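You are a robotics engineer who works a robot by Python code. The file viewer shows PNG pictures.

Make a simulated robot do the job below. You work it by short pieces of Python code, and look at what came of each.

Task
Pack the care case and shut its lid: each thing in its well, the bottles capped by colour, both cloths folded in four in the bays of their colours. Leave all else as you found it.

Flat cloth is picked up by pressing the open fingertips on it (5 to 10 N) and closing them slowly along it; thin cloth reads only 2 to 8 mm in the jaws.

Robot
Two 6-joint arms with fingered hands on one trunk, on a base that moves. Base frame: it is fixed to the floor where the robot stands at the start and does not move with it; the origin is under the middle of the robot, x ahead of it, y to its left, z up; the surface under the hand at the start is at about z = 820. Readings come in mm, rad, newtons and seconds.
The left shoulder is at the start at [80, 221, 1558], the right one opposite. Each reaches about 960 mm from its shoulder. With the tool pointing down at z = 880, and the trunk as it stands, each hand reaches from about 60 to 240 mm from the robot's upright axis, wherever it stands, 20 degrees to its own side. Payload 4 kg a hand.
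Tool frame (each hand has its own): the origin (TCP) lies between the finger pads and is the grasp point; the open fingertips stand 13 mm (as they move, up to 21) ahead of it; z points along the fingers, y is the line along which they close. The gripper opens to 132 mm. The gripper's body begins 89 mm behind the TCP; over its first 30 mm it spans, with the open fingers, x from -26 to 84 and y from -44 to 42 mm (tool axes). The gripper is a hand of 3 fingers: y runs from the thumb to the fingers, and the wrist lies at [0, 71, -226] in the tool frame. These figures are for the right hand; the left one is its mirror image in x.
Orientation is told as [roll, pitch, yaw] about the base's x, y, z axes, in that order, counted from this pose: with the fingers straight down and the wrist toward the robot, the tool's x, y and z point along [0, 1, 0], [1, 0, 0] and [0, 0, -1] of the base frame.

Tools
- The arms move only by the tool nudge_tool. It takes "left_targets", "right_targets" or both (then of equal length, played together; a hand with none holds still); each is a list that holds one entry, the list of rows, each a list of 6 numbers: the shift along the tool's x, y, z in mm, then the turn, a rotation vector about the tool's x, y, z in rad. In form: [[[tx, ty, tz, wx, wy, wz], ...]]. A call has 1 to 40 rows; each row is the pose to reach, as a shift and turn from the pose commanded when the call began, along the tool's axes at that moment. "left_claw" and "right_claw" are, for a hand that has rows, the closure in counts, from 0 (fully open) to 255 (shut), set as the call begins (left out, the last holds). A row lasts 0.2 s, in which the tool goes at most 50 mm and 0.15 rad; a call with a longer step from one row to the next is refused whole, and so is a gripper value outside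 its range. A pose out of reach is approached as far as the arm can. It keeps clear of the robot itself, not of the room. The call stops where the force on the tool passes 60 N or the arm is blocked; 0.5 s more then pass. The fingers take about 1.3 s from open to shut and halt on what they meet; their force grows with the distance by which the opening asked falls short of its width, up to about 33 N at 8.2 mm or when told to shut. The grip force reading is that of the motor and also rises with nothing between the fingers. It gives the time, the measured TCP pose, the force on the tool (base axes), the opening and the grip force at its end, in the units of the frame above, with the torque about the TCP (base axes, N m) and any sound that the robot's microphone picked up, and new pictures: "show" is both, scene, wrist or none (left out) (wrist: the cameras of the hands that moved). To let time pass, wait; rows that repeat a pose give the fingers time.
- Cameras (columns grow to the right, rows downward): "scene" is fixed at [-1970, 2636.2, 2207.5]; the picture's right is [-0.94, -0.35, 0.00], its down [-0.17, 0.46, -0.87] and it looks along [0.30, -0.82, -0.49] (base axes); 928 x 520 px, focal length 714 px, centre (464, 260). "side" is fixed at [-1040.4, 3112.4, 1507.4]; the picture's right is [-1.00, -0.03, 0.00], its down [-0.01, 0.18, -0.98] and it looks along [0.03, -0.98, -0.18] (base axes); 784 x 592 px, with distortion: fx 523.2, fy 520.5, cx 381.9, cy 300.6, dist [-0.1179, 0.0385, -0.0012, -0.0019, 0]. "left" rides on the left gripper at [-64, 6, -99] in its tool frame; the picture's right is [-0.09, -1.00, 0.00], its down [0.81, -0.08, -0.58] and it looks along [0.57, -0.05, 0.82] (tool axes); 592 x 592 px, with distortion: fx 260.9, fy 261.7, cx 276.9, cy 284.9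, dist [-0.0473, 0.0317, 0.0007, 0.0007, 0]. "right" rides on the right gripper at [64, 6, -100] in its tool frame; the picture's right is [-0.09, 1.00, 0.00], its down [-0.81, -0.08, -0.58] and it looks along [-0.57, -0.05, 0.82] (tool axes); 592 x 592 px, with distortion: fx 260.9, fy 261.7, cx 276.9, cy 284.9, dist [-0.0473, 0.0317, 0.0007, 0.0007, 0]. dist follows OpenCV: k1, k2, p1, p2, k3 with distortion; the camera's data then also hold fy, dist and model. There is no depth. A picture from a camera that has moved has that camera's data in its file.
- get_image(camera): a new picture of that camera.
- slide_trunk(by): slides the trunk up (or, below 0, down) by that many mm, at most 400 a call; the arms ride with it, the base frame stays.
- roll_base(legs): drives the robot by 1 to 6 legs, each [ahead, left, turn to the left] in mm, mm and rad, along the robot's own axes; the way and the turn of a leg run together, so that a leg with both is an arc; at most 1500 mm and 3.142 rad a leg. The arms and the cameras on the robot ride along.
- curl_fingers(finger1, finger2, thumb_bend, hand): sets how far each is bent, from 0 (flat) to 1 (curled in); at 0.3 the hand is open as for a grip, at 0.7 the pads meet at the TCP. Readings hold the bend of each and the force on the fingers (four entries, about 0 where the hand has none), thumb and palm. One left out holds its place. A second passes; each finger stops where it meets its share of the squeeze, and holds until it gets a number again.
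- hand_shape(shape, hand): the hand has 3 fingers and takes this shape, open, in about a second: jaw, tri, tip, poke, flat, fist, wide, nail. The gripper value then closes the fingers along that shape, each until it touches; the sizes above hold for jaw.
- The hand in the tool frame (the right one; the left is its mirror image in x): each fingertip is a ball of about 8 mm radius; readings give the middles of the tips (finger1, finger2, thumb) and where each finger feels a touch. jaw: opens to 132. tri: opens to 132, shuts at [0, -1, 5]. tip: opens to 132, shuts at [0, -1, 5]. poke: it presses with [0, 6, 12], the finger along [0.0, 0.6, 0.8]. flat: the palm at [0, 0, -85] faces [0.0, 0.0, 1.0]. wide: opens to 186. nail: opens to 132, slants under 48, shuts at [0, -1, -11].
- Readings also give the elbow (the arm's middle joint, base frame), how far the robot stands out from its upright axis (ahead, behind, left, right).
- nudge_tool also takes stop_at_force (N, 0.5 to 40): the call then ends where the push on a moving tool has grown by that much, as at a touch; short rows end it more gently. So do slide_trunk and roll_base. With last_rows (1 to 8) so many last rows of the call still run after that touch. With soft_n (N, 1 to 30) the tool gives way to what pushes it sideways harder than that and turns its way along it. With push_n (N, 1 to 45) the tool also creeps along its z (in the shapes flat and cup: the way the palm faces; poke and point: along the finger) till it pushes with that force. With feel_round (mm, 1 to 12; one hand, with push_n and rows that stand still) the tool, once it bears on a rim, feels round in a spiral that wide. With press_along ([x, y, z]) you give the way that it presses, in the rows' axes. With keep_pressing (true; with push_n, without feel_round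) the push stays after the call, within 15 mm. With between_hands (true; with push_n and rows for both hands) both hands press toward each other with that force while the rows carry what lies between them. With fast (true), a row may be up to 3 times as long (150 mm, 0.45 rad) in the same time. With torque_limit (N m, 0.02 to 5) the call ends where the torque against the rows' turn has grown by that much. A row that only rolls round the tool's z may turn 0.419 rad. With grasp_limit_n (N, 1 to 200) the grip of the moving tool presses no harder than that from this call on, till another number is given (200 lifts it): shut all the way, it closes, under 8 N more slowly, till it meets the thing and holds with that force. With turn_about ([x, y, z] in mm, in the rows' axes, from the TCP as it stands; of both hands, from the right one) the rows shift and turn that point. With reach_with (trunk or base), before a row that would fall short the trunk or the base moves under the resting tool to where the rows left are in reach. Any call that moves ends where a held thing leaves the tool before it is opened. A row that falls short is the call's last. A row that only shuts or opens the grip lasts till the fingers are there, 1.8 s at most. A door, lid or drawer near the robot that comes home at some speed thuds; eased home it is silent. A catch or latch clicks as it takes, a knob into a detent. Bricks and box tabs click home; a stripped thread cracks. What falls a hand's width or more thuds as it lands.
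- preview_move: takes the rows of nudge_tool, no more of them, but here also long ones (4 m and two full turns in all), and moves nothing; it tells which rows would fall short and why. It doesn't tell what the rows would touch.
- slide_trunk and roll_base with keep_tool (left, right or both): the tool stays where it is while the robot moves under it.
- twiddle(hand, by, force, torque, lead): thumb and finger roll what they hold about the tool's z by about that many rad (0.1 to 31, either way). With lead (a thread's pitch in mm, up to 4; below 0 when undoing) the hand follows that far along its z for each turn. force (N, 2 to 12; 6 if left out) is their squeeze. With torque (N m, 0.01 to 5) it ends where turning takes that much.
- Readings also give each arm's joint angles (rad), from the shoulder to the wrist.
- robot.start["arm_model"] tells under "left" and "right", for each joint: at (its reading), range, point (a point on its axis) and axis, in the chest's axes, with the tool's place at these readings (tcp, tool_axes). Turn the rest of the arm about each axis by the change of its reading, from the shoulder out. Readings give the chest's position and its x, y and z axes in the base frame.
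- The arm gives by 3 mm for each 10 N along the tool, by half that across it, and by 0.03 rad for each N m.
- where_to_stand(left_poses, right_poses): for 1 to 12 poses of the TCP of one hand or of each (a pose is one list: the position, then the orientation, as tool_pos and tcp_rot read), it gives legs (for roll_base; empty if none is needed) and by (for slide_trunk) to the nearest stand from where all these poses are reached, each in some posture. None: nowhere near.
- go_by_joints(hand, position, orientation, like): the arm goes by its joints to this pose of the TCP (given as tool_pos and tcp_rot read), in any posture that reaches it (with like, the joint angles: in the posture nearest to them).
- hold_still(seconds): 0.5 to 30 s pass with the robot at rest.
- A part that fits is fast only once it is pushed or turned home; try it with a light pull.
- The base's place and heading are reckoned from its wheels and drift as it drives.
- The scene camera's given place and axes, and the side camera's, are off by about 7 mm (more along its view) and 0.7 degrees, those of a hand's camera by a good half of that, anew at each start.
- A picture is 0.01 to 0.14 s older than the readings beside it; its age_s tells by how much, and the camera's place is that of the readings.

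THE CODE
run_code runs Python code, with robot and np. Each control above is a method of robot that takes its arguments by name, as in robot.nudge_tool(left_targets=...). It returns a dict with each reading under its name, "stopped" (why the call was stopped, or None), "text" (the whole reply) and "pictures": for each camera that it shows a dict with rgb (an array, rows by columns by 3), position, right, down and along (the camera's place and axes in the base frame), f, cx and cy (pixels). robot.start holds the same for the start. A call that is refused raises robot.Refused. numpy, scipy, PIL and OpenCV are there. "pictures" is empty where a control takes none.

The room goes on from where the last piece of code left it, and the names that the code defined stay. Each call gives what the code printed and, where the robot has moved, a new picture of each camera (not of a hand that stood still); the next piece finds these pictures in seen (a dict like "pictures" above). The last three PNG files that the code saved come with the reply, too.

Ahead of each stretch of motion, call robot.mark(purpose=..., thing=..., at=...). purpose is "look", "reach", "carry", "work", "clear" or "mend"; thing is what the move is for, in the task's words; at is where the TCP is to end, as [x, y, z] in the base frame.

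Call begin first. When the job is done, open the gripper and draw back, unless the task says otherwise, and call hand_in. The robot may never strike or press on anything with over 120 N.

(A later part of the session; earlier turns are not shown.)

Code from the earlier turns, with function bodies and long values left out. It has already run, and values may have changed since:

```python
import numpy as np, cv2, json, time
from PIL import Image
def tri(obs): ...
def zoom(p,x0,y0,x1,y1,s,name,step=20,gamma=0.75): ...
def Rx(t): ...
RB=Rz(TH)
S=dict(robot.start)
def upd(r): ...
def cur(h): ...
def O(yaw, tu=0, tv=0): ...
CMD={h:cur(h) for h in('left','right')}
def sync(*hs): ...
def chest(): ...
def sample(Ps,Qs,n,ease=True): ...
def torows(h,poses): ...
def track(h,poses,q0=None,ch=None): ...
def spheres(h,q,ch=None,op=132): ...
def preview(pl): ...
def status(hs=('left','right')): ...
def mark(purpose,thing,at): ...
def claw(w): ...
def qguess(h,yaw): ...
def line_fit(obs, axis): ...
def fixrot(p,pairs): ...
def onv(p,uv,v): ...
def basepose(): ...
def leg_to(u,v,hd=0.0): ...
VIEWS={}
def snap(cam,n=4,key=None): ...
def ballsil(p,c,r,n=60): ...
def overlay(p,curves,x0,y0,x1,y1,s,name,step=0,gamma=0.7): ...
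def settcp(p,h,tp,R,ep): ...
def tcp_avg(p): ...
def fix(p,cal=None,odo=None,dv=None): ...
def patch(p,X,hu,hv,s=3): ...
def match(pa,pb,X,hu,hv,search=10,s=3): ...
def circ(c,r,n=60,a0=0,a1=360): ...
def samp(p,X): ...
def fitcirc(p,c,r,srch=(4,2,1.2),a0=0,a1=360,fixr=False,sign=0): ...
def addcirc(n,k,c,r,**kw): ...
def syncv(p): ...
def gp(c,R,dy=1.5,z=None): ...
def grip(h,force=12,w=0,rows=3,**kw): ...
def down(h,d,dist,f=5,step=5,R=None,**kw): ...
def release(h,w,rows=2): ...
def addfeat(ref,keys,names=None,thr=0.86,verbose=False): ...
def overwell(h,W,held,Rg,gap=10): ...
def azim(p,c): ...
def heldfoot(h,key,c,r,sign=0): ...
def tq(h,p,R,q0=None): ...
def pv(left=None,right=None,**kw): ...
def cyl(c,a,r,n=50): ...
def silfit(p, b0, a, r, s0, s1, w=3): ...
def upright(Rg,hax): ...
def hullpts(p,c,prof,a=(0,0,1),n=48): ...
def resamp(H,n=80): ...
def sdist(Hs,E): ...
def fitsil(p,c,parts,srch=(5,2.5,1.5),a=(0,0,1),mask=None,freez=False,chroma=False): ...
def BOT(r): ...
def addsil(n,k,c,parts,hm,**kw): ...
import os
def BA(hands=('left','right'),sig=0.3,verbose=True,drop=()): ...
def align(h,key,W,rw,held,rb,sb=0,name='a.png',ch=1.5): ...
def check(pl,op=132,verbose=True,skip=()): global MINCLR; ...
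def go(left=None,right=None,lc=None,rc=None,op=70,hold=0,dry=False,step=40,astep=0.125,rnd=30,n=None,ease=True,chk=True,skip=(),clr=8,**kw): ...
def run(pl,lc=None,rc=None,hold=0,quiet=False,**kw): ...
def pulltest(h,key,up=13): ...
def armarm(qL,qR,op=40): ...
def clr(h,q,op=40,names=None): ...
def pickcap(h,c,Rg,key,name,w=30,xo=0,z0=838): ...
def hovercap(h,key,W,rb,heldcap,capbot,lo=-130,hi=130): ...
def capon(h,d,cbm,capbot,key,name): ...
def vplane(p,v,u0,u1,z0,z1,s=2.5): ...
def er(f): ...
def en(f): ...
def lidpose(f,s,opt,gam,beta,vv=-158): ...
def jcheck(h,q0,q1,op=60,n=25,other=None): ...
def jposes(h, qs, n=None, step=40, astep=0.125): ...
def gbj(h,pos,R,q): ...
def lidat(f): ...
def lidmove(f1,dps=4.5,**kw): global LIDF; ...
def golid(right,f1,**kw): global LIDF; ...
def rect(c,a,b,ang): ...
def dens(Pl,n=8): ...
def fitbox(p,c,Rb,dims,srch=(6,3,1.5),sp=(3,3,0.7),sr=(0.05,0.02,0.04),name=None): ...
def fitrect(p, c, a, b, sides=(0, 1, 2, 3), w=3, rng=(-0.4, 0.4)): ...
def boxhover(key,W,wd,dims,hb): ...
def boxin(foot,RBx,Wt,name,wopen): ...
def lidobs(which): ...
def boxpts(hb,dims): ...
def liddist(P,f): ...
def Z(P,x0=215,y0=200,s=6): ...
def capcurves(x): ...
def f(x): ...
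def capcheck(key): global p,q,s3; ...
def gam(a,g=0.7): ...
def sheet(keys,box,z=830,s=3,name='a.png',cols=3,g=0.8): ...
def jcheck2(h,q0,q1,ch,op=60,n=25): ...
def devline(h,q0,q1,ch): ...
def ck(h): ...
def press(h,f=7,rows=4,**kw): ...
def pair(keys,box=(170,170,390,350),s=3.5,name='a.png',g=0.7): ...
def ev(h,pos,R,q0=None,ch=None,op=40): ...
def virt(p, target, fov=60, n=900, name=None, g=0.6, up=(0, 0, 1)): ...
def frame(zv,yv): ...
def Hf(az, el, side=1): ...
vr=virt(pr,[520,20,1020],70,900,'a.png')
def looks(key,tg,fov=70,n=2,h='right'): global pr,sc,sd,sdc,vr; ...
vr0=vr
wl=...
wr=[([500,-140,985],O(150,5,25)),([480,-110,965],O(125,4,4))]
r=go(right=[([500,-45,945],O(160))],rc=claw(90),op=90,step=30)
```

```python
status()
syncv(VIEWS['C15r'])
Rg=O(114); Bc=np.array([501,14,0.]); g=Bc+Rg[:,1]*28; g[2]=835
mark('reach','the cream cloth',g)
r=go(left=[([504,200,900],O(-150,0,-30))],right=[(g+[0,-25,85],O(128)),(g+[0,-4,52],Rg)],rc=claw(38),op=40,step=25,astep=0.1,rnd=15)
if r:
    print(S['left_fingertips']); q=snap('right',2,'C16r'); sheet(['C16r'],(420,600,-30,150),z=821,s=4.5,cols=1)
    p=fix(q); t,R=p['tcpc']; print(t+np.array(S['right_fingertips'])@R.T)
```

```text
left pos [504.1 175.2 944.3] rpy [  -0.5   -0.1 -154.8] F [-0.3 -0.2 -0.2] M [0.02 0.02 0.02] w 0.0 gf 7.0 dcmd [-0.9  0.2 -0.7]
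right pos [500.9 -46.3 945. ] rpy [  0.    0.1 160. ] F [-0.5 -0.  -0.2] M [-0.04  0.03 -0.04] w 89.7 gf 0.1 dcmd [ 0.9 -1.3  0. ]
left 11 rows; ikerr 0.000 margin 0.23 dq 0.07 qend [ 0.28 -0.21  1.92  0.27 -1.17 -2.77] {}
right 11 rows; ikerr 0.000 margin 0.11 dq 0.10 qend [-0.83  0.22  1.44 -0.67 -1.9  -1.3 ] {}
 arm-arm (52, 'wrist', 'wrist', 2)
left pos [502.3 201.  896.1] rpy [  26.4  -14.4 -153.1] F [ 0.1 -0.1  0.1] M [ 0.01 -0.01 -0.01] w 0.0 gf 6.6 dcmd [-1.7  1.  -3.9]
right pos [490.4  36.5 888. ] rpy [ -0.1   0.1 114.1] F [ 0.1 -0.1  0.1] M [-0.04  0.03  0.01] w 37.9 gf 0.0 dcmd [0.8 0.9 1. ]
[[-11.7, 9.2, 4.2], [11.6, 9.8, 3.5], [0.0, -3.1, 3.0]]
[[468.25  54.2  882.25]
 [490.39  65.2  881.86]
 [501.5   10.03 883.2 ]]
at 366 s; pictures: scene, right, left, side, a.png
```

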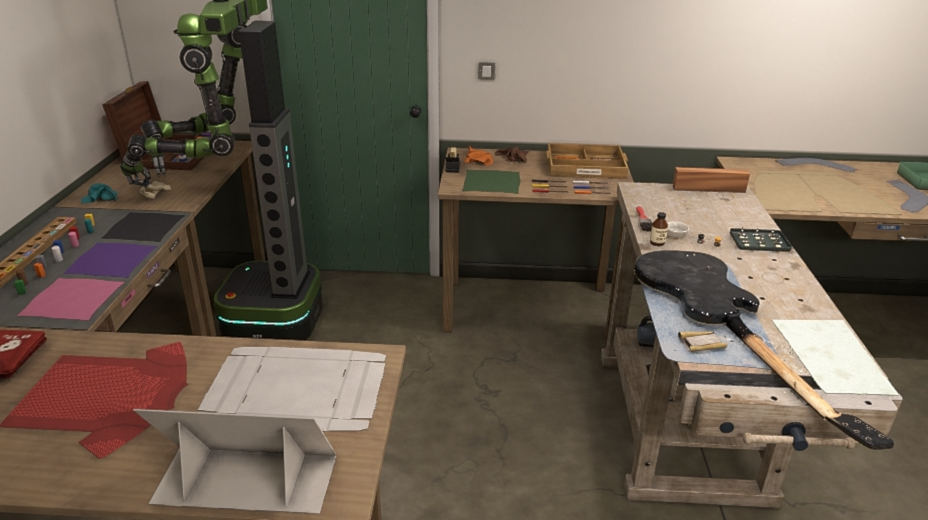

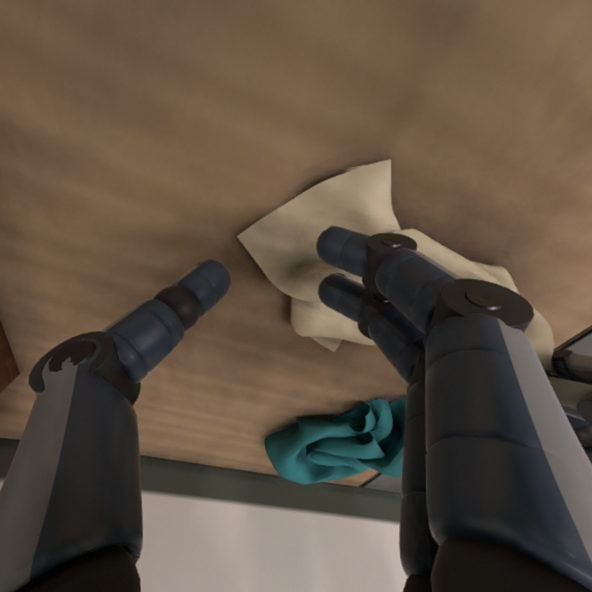

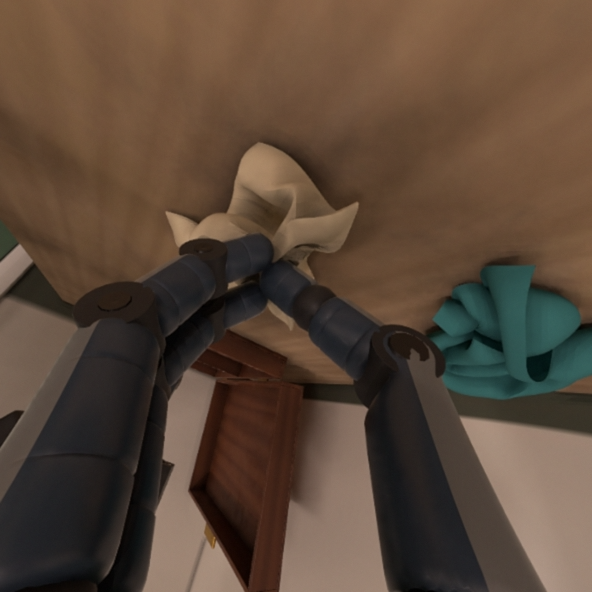

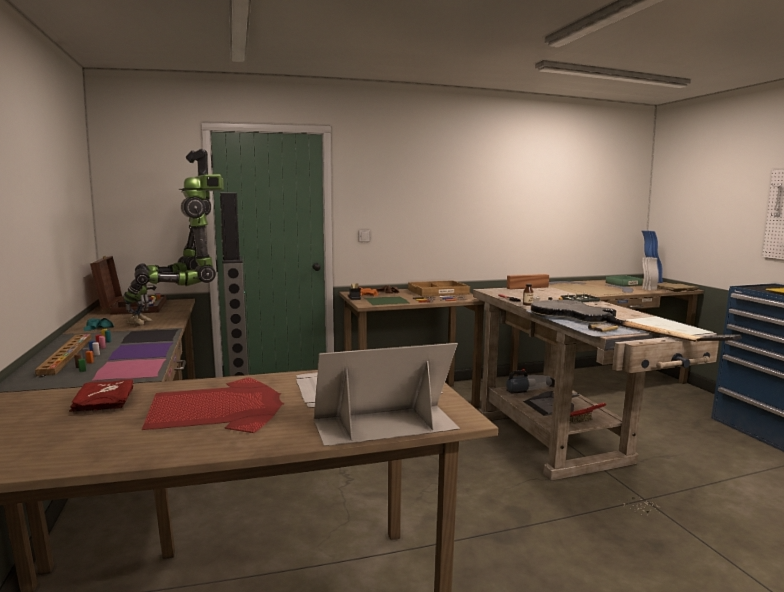

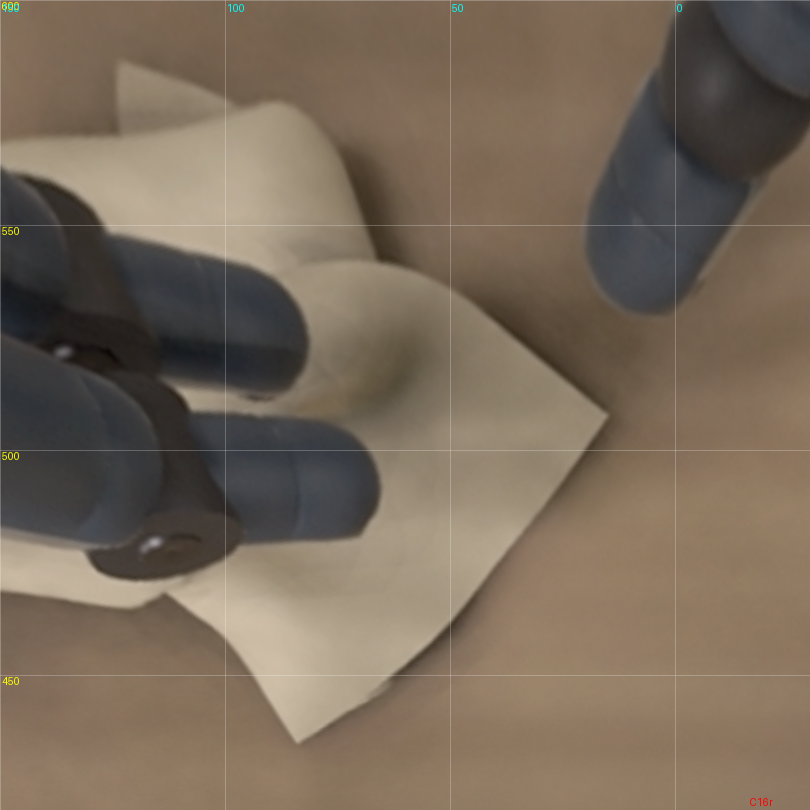

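```python
def pinch(h,g,Rg,key,f=7,lim=7,zc=833,rows=7,name='the cream cloth'):
    t,R=CMD[h]; g=np.array([g[0],g[1],zc]); mark('reach',name,g)
    zs=list(np.arange(t[2]-14,zc+14,-14))+list(np.arange(zc+12,zc-5,-4)); n=max(1,len(zs)-6)
    poses=[(np.r_[t[:2]+(g-t)[:2]*min(1,(i+1)/n),z],Rg) for i,z in enumerate(zs)]
    k=len(zs)-5
    if k>0: run({h:poses[:k]},quiet=True)
    run({h:poses[k:]},stop_at_force=4,quiet=True)
    press(h,f,3); snap(h,1,key+'a'); t,R=CMD[h]
    mark('work',name,t)
    run({h:[(t,R)]*rows},**{ck(h):255},grasp_limit_n=lim,push_n=f); print(S[h+'_fingertips']); sync(h)
    snap(h,1,key+'b'); pair((key+'a',key+'b'))
syncv(q); Rg=O(118)
pinch('right',[494,40.5],Rg,'C17')
```

```text
STOPPED: stopped in row 5 (right hand): the force on the tool changed by as much as was asked
right pos [493.8  40.6 835.9] rpy [ -0.1  -0.5 117.7] F [-0.4  0.3  5.5] M [0.16 0.01 0.  ] w 38.3 gf 0.0 dcmd [ 0.6 -0.7 -0.1]
right pos [493.5  41.6 836. ] rpy [ -0.1  -0.5 117.7] F [-1.1  1.9  9. ] M [0.08 0.06 0.03] w 0.0 gf 0.1 dcmd [-0.3  1.   0.1]
[[12.3, 5.2, 5.8], [-11.5, 8.4, 4.7], [-0.3, -4.0, 4.8]]
at 372 s; pictures: scene, right, side, a.png
```

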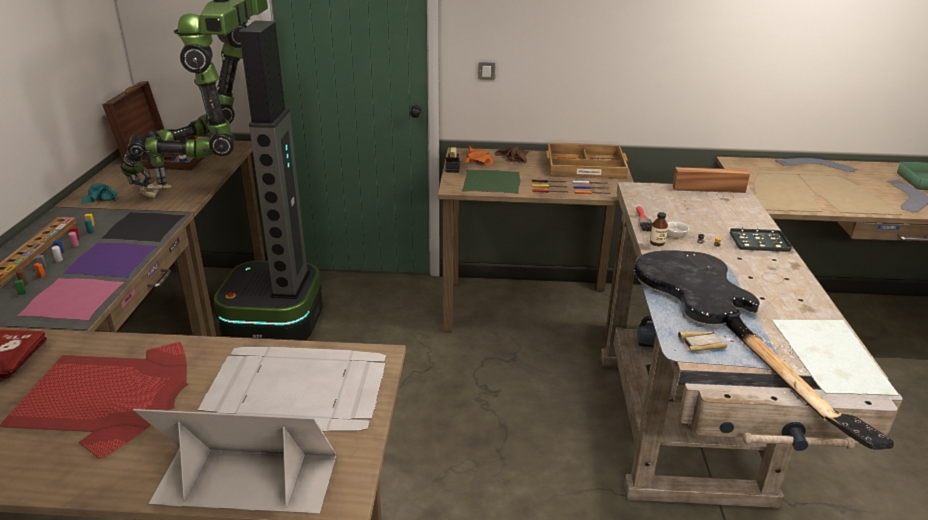

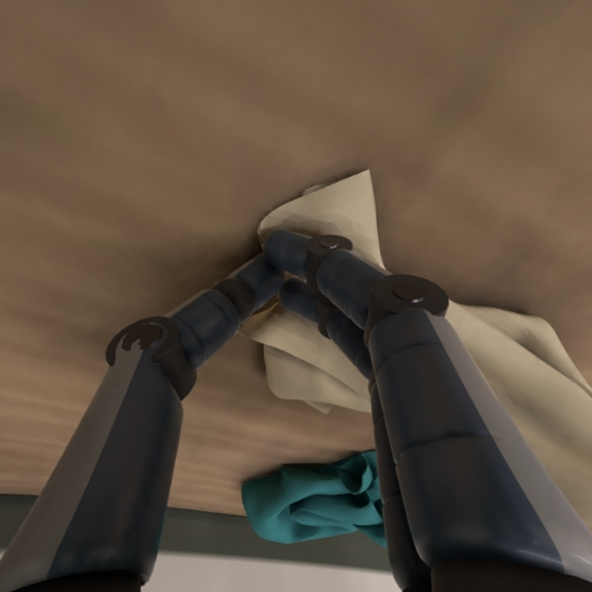

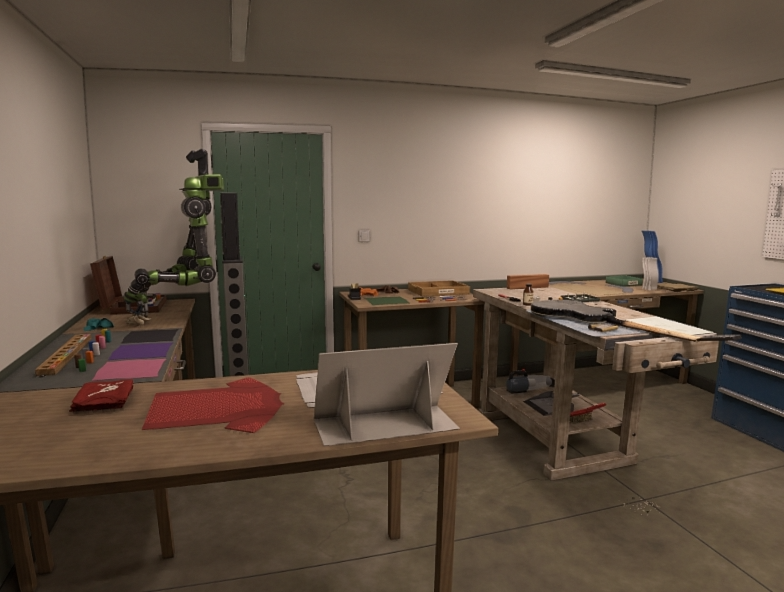

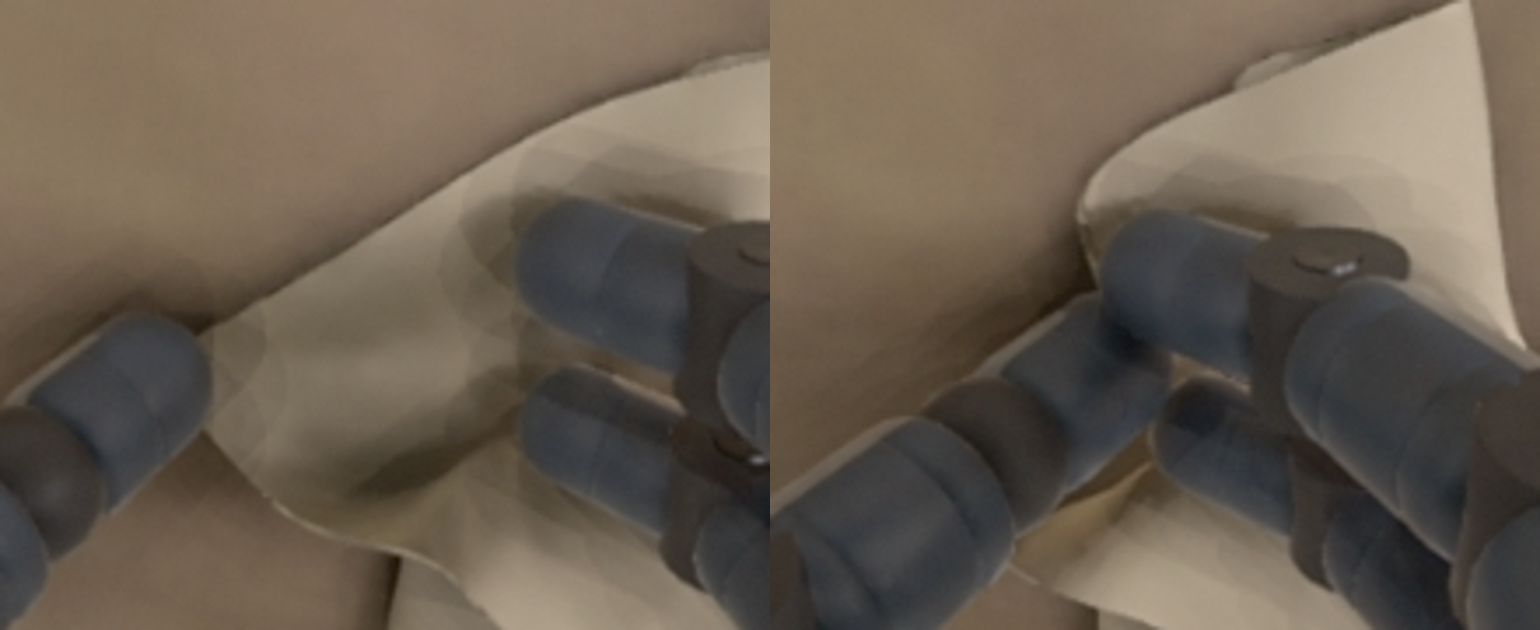

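```python
t,R=CMD['right']; mark('carry','the cream cloth',t+[0,-25,62])
r=run({'right':[(t+d,R) for d in([0,0,4],[0,0,12],[0,-3,26],[0,-10,42],[0,-19,55],[0,-25,62])]})
print(S['right_fingertips'],S['right_bend'])
q=snap('right',1,'C18'); _=zoom(q,130,140,400,400,4,'a.png',step=0,gamma=0.7)
```

```text
right pos [494.2  15.3 894.9] rpy [  0.   -0.3 117.8] F [ 0.3 -0.6 -0.3] M [-0.01  0.   -0.01] w 0.0 gf 6.6 dcmd [ 0.7 -1.3 -3.1]
[[12.2, 3.4, 4.6], [-12.5, 4.0, 4.8], [0.8, -3.9, 4.6]] [0.72, 0.72, 0.7]
at 374 s; pictures: scene, right, side, a.png
```

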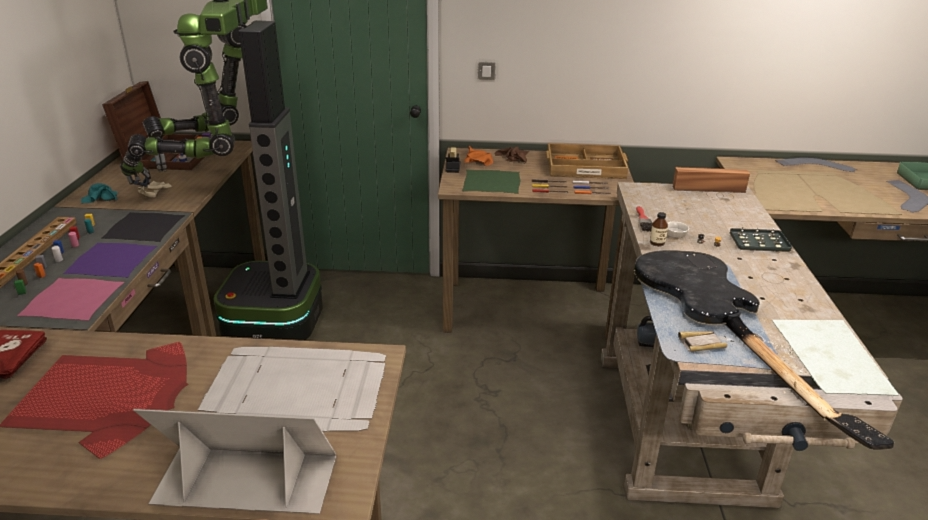

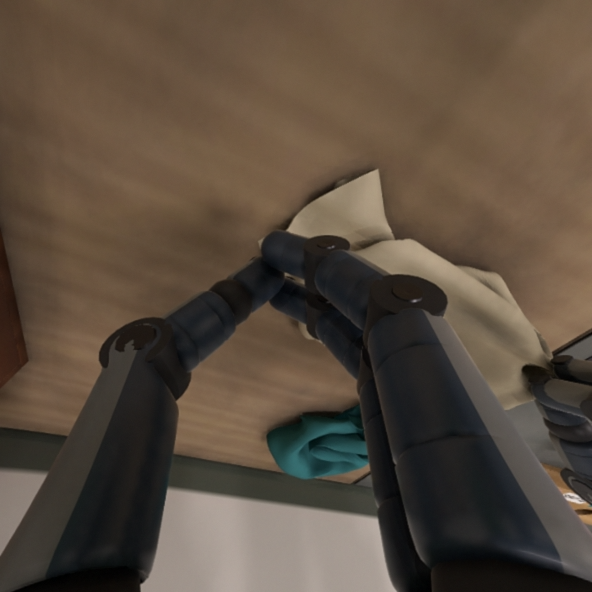

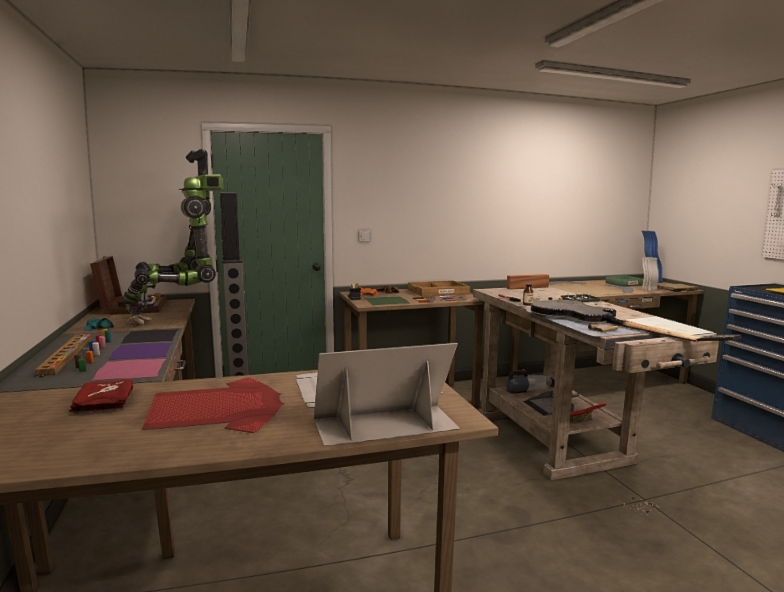

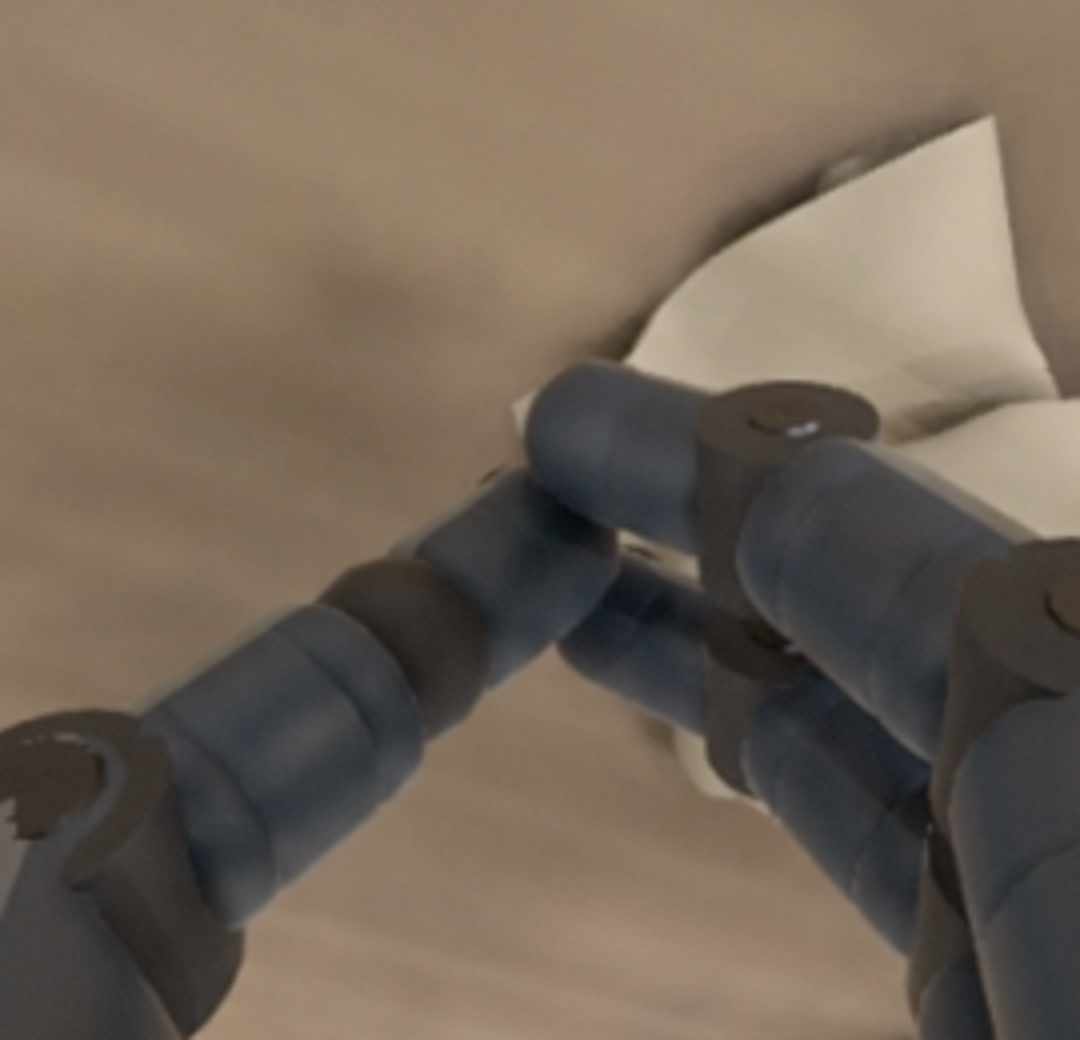

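```python
t,R=CMD['right']; mark('mend','the cream cloth',[492,38,885])
Rg=O(118)@Rx(np.radians(-4)); print('thumb z - finger z',(Rg@[0,-27,4])[2]-(Rg@[0,27,5])[2])
r=run({'right':[(t+[0,8,-2],R),(t+[0,17,-7],Rg),(t+[0,20,-10],Rg)]},rc=claw(42))
q=snap('right',2,'C19'); sheet(['C19'],(420,600,-30,150),z=821,s=4.5,cols=1)
p=fix(q); t,R=p['tcpc']; print(t+np.array(S['right_fingertips'])@R.T)
```

```text
thumb z - finger z -2.769285531922942
right pos [493.7  35.5 883.6] rpy [  0.3  -3.6 117.9] F [-0.6 -0.6  0.1] M [-0.03 -0.01 -0.01] w 41.3 gf 0.0 dcmd [ 0.2 -1.1 -4.4]
[[469.24  54.85 881.87]
 [490.99  66.78 881.11]
 [508.18   9.19 878.11]]
at 376 s; pictures: scene, right, side, a.png
```

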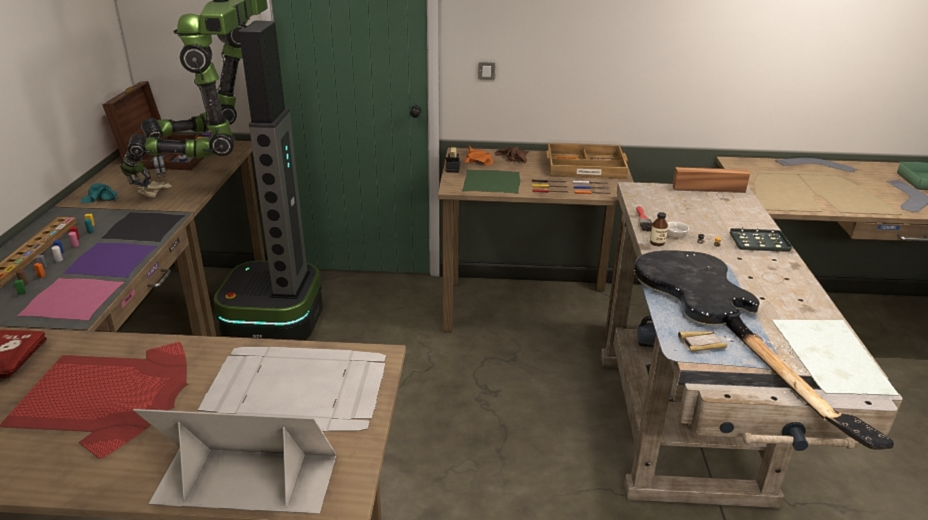

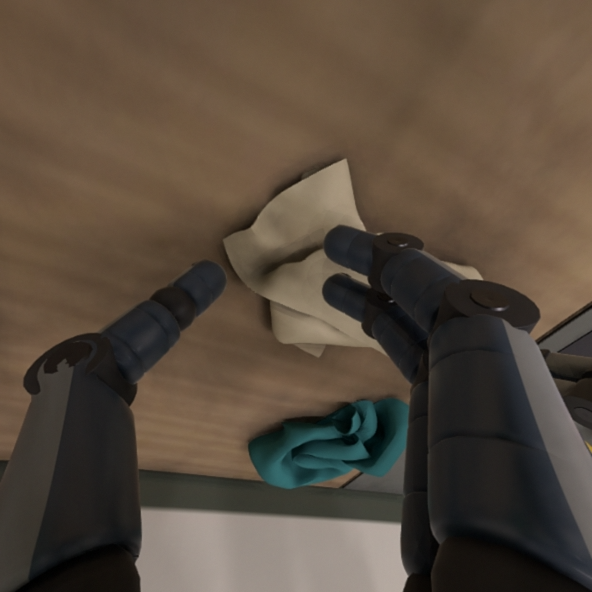

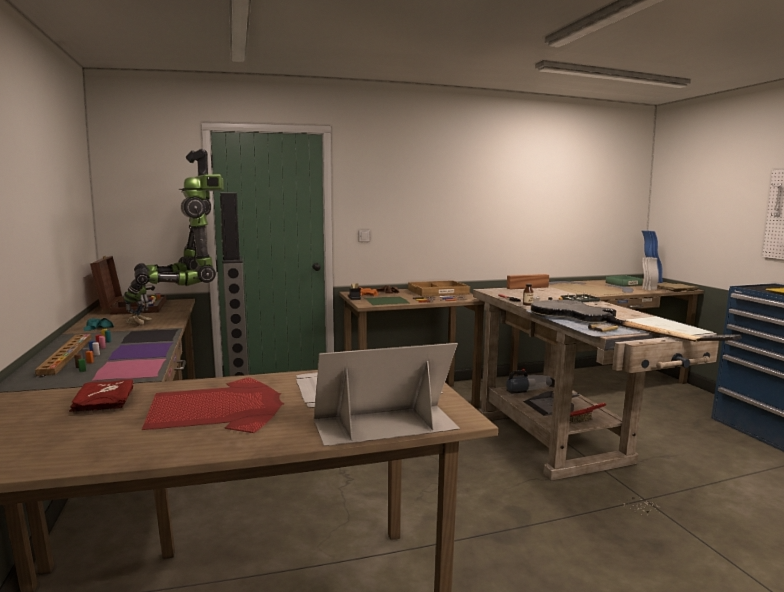

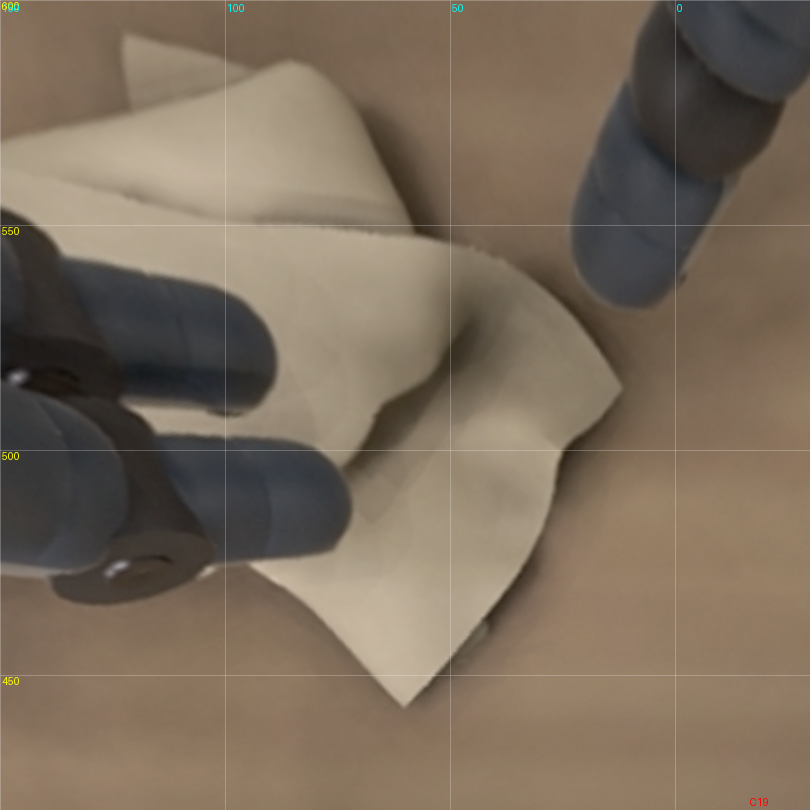

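```python
def lever(h):
    t,R=cur(h); F=RB.T@np.array(S[h+'_wrist_force']); M=RB.T@np.array(S[h+'_moment']); Ft=R.T@F; Mt=R.T@M*1000
    # contact point at tool z=12
    ly=(Mt[0]+12*Ft[1])/Ft[2]; lx=(12*Ft[0]-Mt[1])/Ft[2]
    return round(float(lx),1),round(float(ly),1),round(float(-Ft[2]),1)
def touchdown(h,g,Rg,key,f=7,zc=834,name='the cream cloth'):
    t,R=CMD[h]; g=np.array([g[0],g[1],zc]); mark('reach',name,g)
    zs=list(np.arange(t[2]-14,zc+16,-14))+list(np.arange(zc+12,zc-7,-4)); n=max(1,len(zs)-6)
    poses=[(np.r_[t[:2]+(g-t)[:2]*min(1,(i+1)/n),z],Rg) for i,z in enumerate(zs)]
    k=len(zs)-5
    if k>0: run({h:poses[:k]},quiet=True)
    run({h:poses[k:]},stop_at_force=4,quiet=True)
    press(h,f,4); print('lever x,y,F',lever(h)); snap(h,1,key+'a')
syncv(q)
touchdown('right',CMD['right'][0][:2]+[3.8,8.8],Rg,'C20',f=8)
_=zoom(VIEWS['C20a'],170,170,390,350,4,'a.png',step=0,gamma=0.7)
```

```text
STOPPED: stopped in row 5 (right hand): the force on the tool changed by as much as was asked
right pos [498.9  43.1 836.3] rpy [ -0.1  -3.8 117.9] F [-0.5  0.1  8. ] M [-0.18 -0.07 -0.05] w 42.2 gf 0.1 dcmd [ 0.8 -1.1 -0.6]
lever x,y,F (1.6, -25.2, 8.0)
at 379 s; pictures: scene, right, side, a.png
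```

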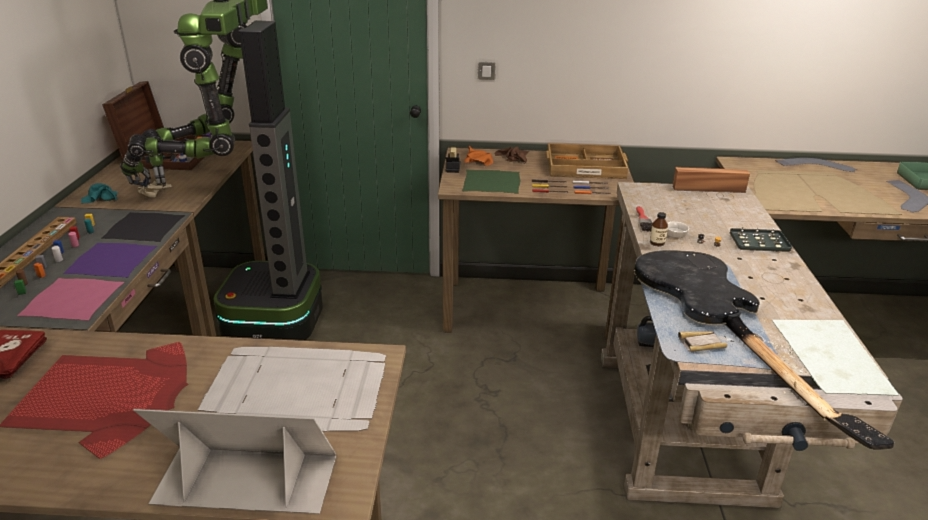

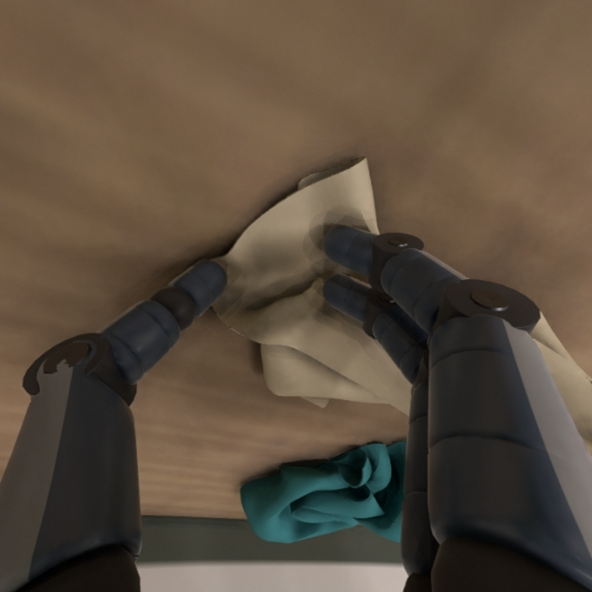

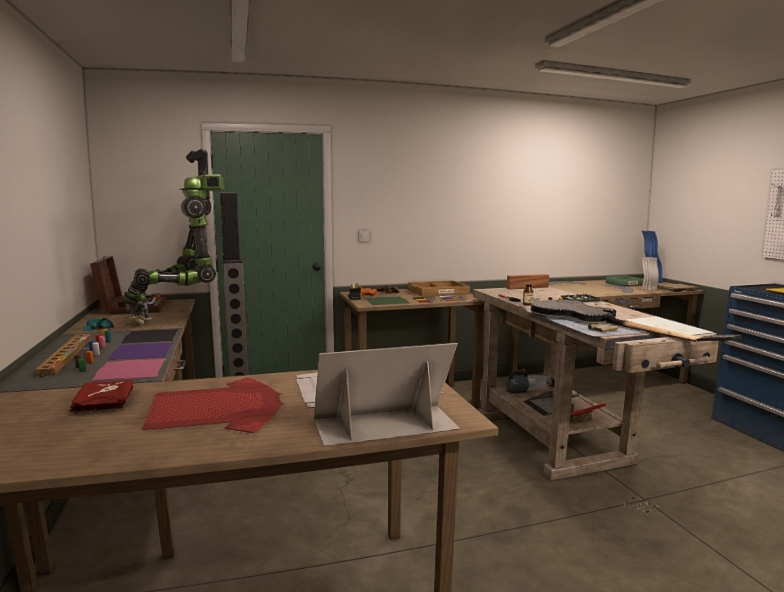

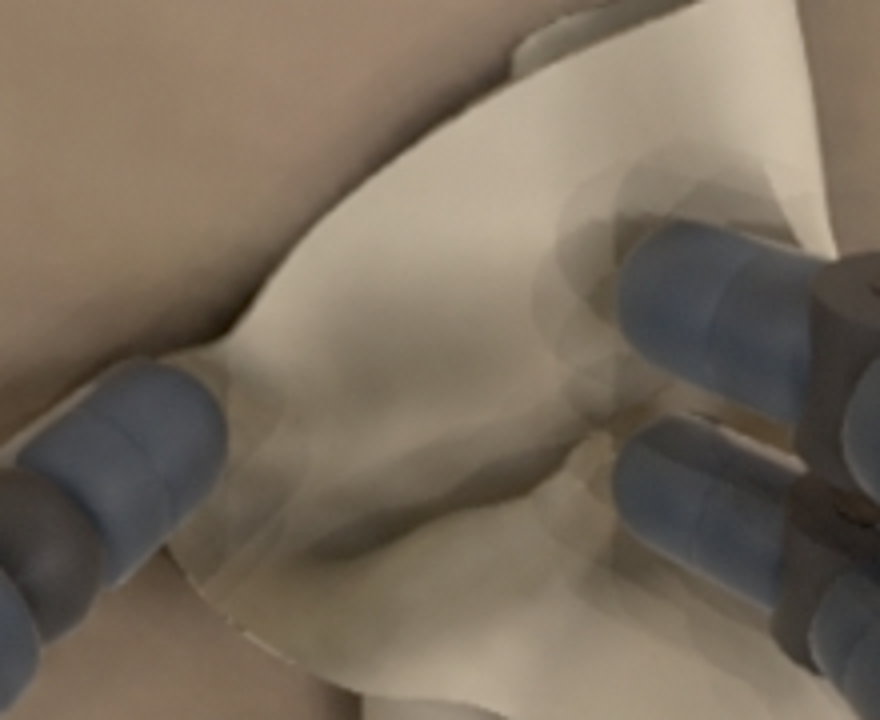

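```python
h='right'; t,R=CMD[h]; mark('work','the cream cloth',t); ims=[]
for i in range(3):
    r=run({h:[CMD[h]]*2},**({'rc':255} if i==0 else {}),grasp_limit_n=7,push_n=8,quiet=True,show='wrist'); sync(h)
    print(S['clock'],S[h+'_fingertips'],lever(h),cur(h)[0].round(1))
    ims.append(np.array(zoom(r['pictures'][h],190,190,370,350,3.3,'t.png',step=0,gamma=0.7)))
Image.fromarray(np.hstack(ims)).save('a.png'); os.remove('t.png')
```

```text
380.2 [[12.8, 17.0, 5.9], [-12.3, 19.9, 5.8], [-0.1, -19.2, 4.0]] (-1.1, -2.6, 8.0) [498.   45.6 837.1]
381.5 [[12.5, 8.1, 5.7], [-12.0, 16.9, 5.0], [0.0, -6.2, 3.9]] (4.2, 8.1, 9.5) [498.3  46.  836.8]
382.3 [[12.3, 7.4, 5.9], [-12.1, 11.0, 4.1], [0.9, -5.1, 4.6]] (6.7, 4.6, 8.3) [498.8  44.5 836.8]
at 382 s; pictures: scene, right, side, a.png
```

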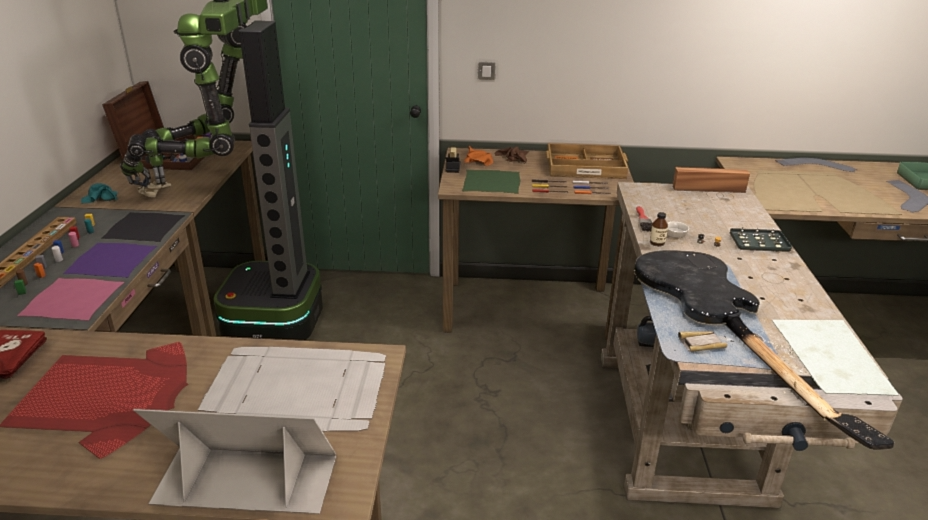

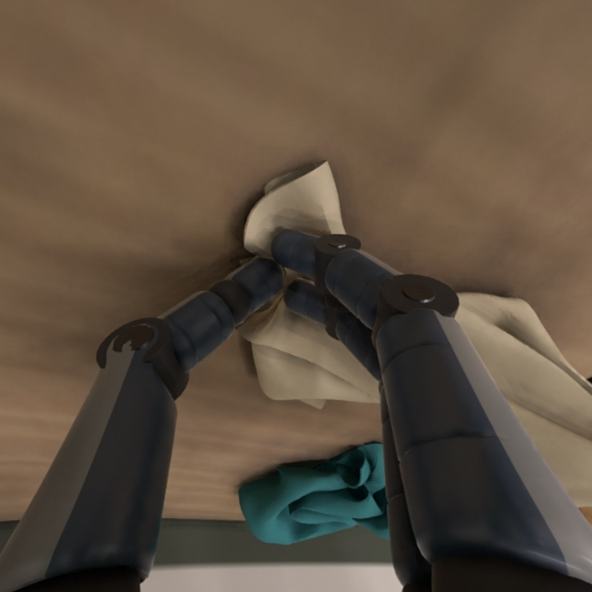

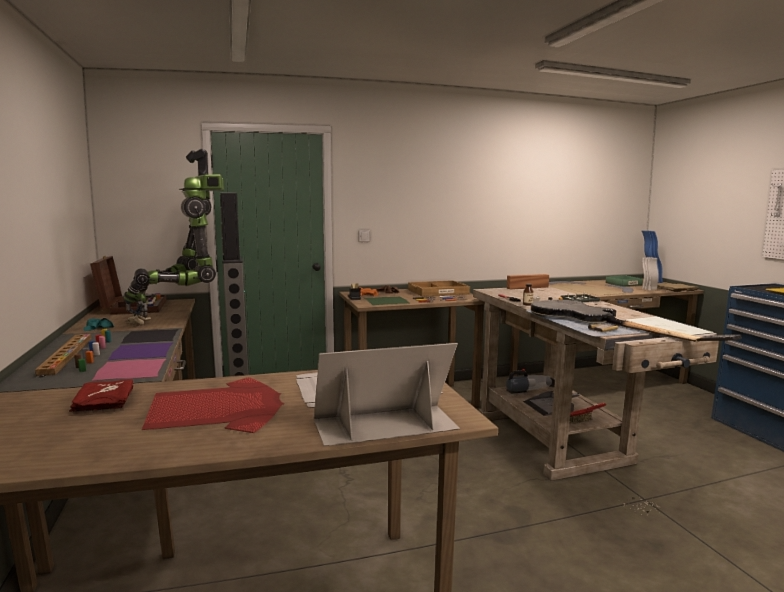

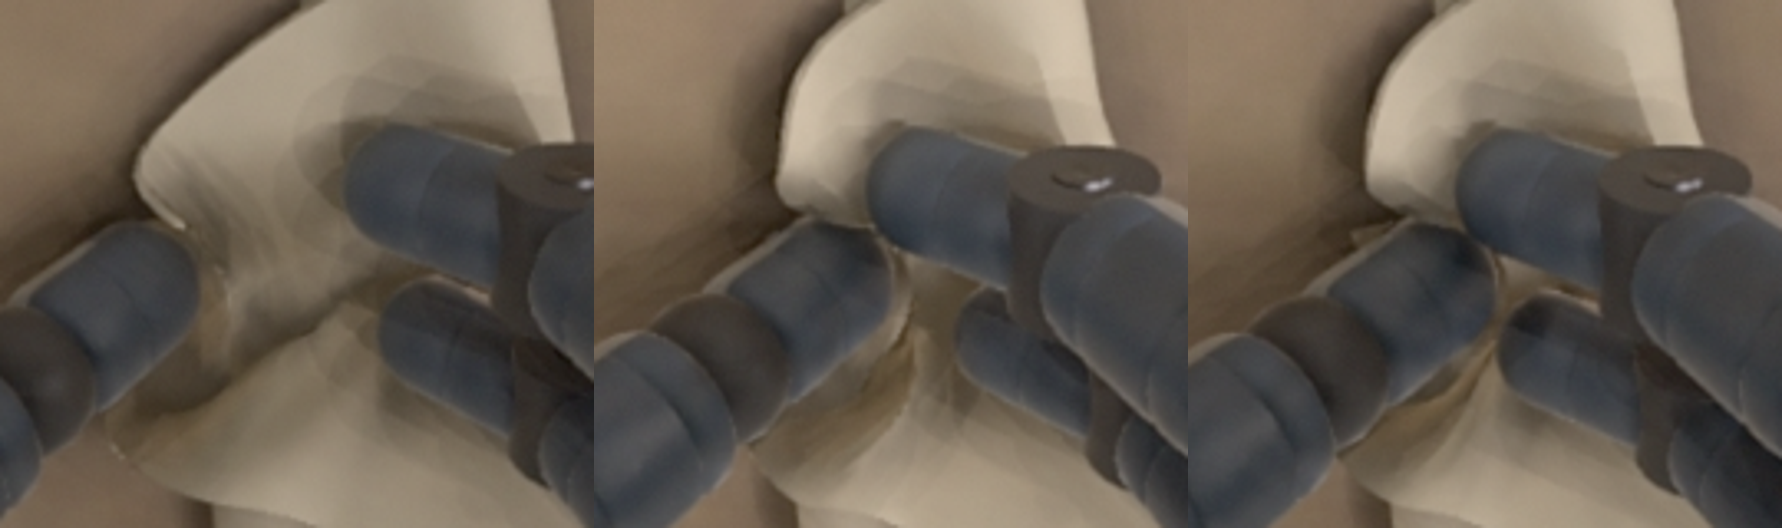

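```python
r=run({h:[CMD[h]]*2},push_n=8,quiet=True); sync(h); print(S['clock'],S[h+'_fingertips'],lever(h),S[h+'_grasp_force'])
t,R=CMD['right']; mark('carry','the cream cloth',t+[0,-25,62])
r=run({'right':[(t+d,R) for d in([0,0,3],[0,0,8],[0,0,16],[0,-3,28],[0,-10,42],[0,-19,55],[0,-25,62])]})
print(S['right_fingertips'],S['right_bend'])
q=snap('right',1,'C21'); _=zoom(q,130,140,400,400,4,'a.png',step=0,gamma=0.7)
```

```text
382.9 [[12.3, 7.4, 5.9], [-12.1, 11.0, 4.1], [0.9, -5.1, 4.6]] (6.7, 5.6, 6.4) 7.1
right pos [496.4  19.1 895. ] rpy [  0.   -4.2 117.9] F [ 0.1 -0.7  0.2] M [ 0.    0.04 -0.02] w 0.0 gf 6.6 dcmd [-2.7 -0.  -3.8]
[[12.3, 7.4, 5.9], [-11.5, 10.1, 3.7], [0.1, -3.7, 3.0]] [0.7, 0.69, 0.7]
at 385 s; pictures: scene, right, side, a.png
```

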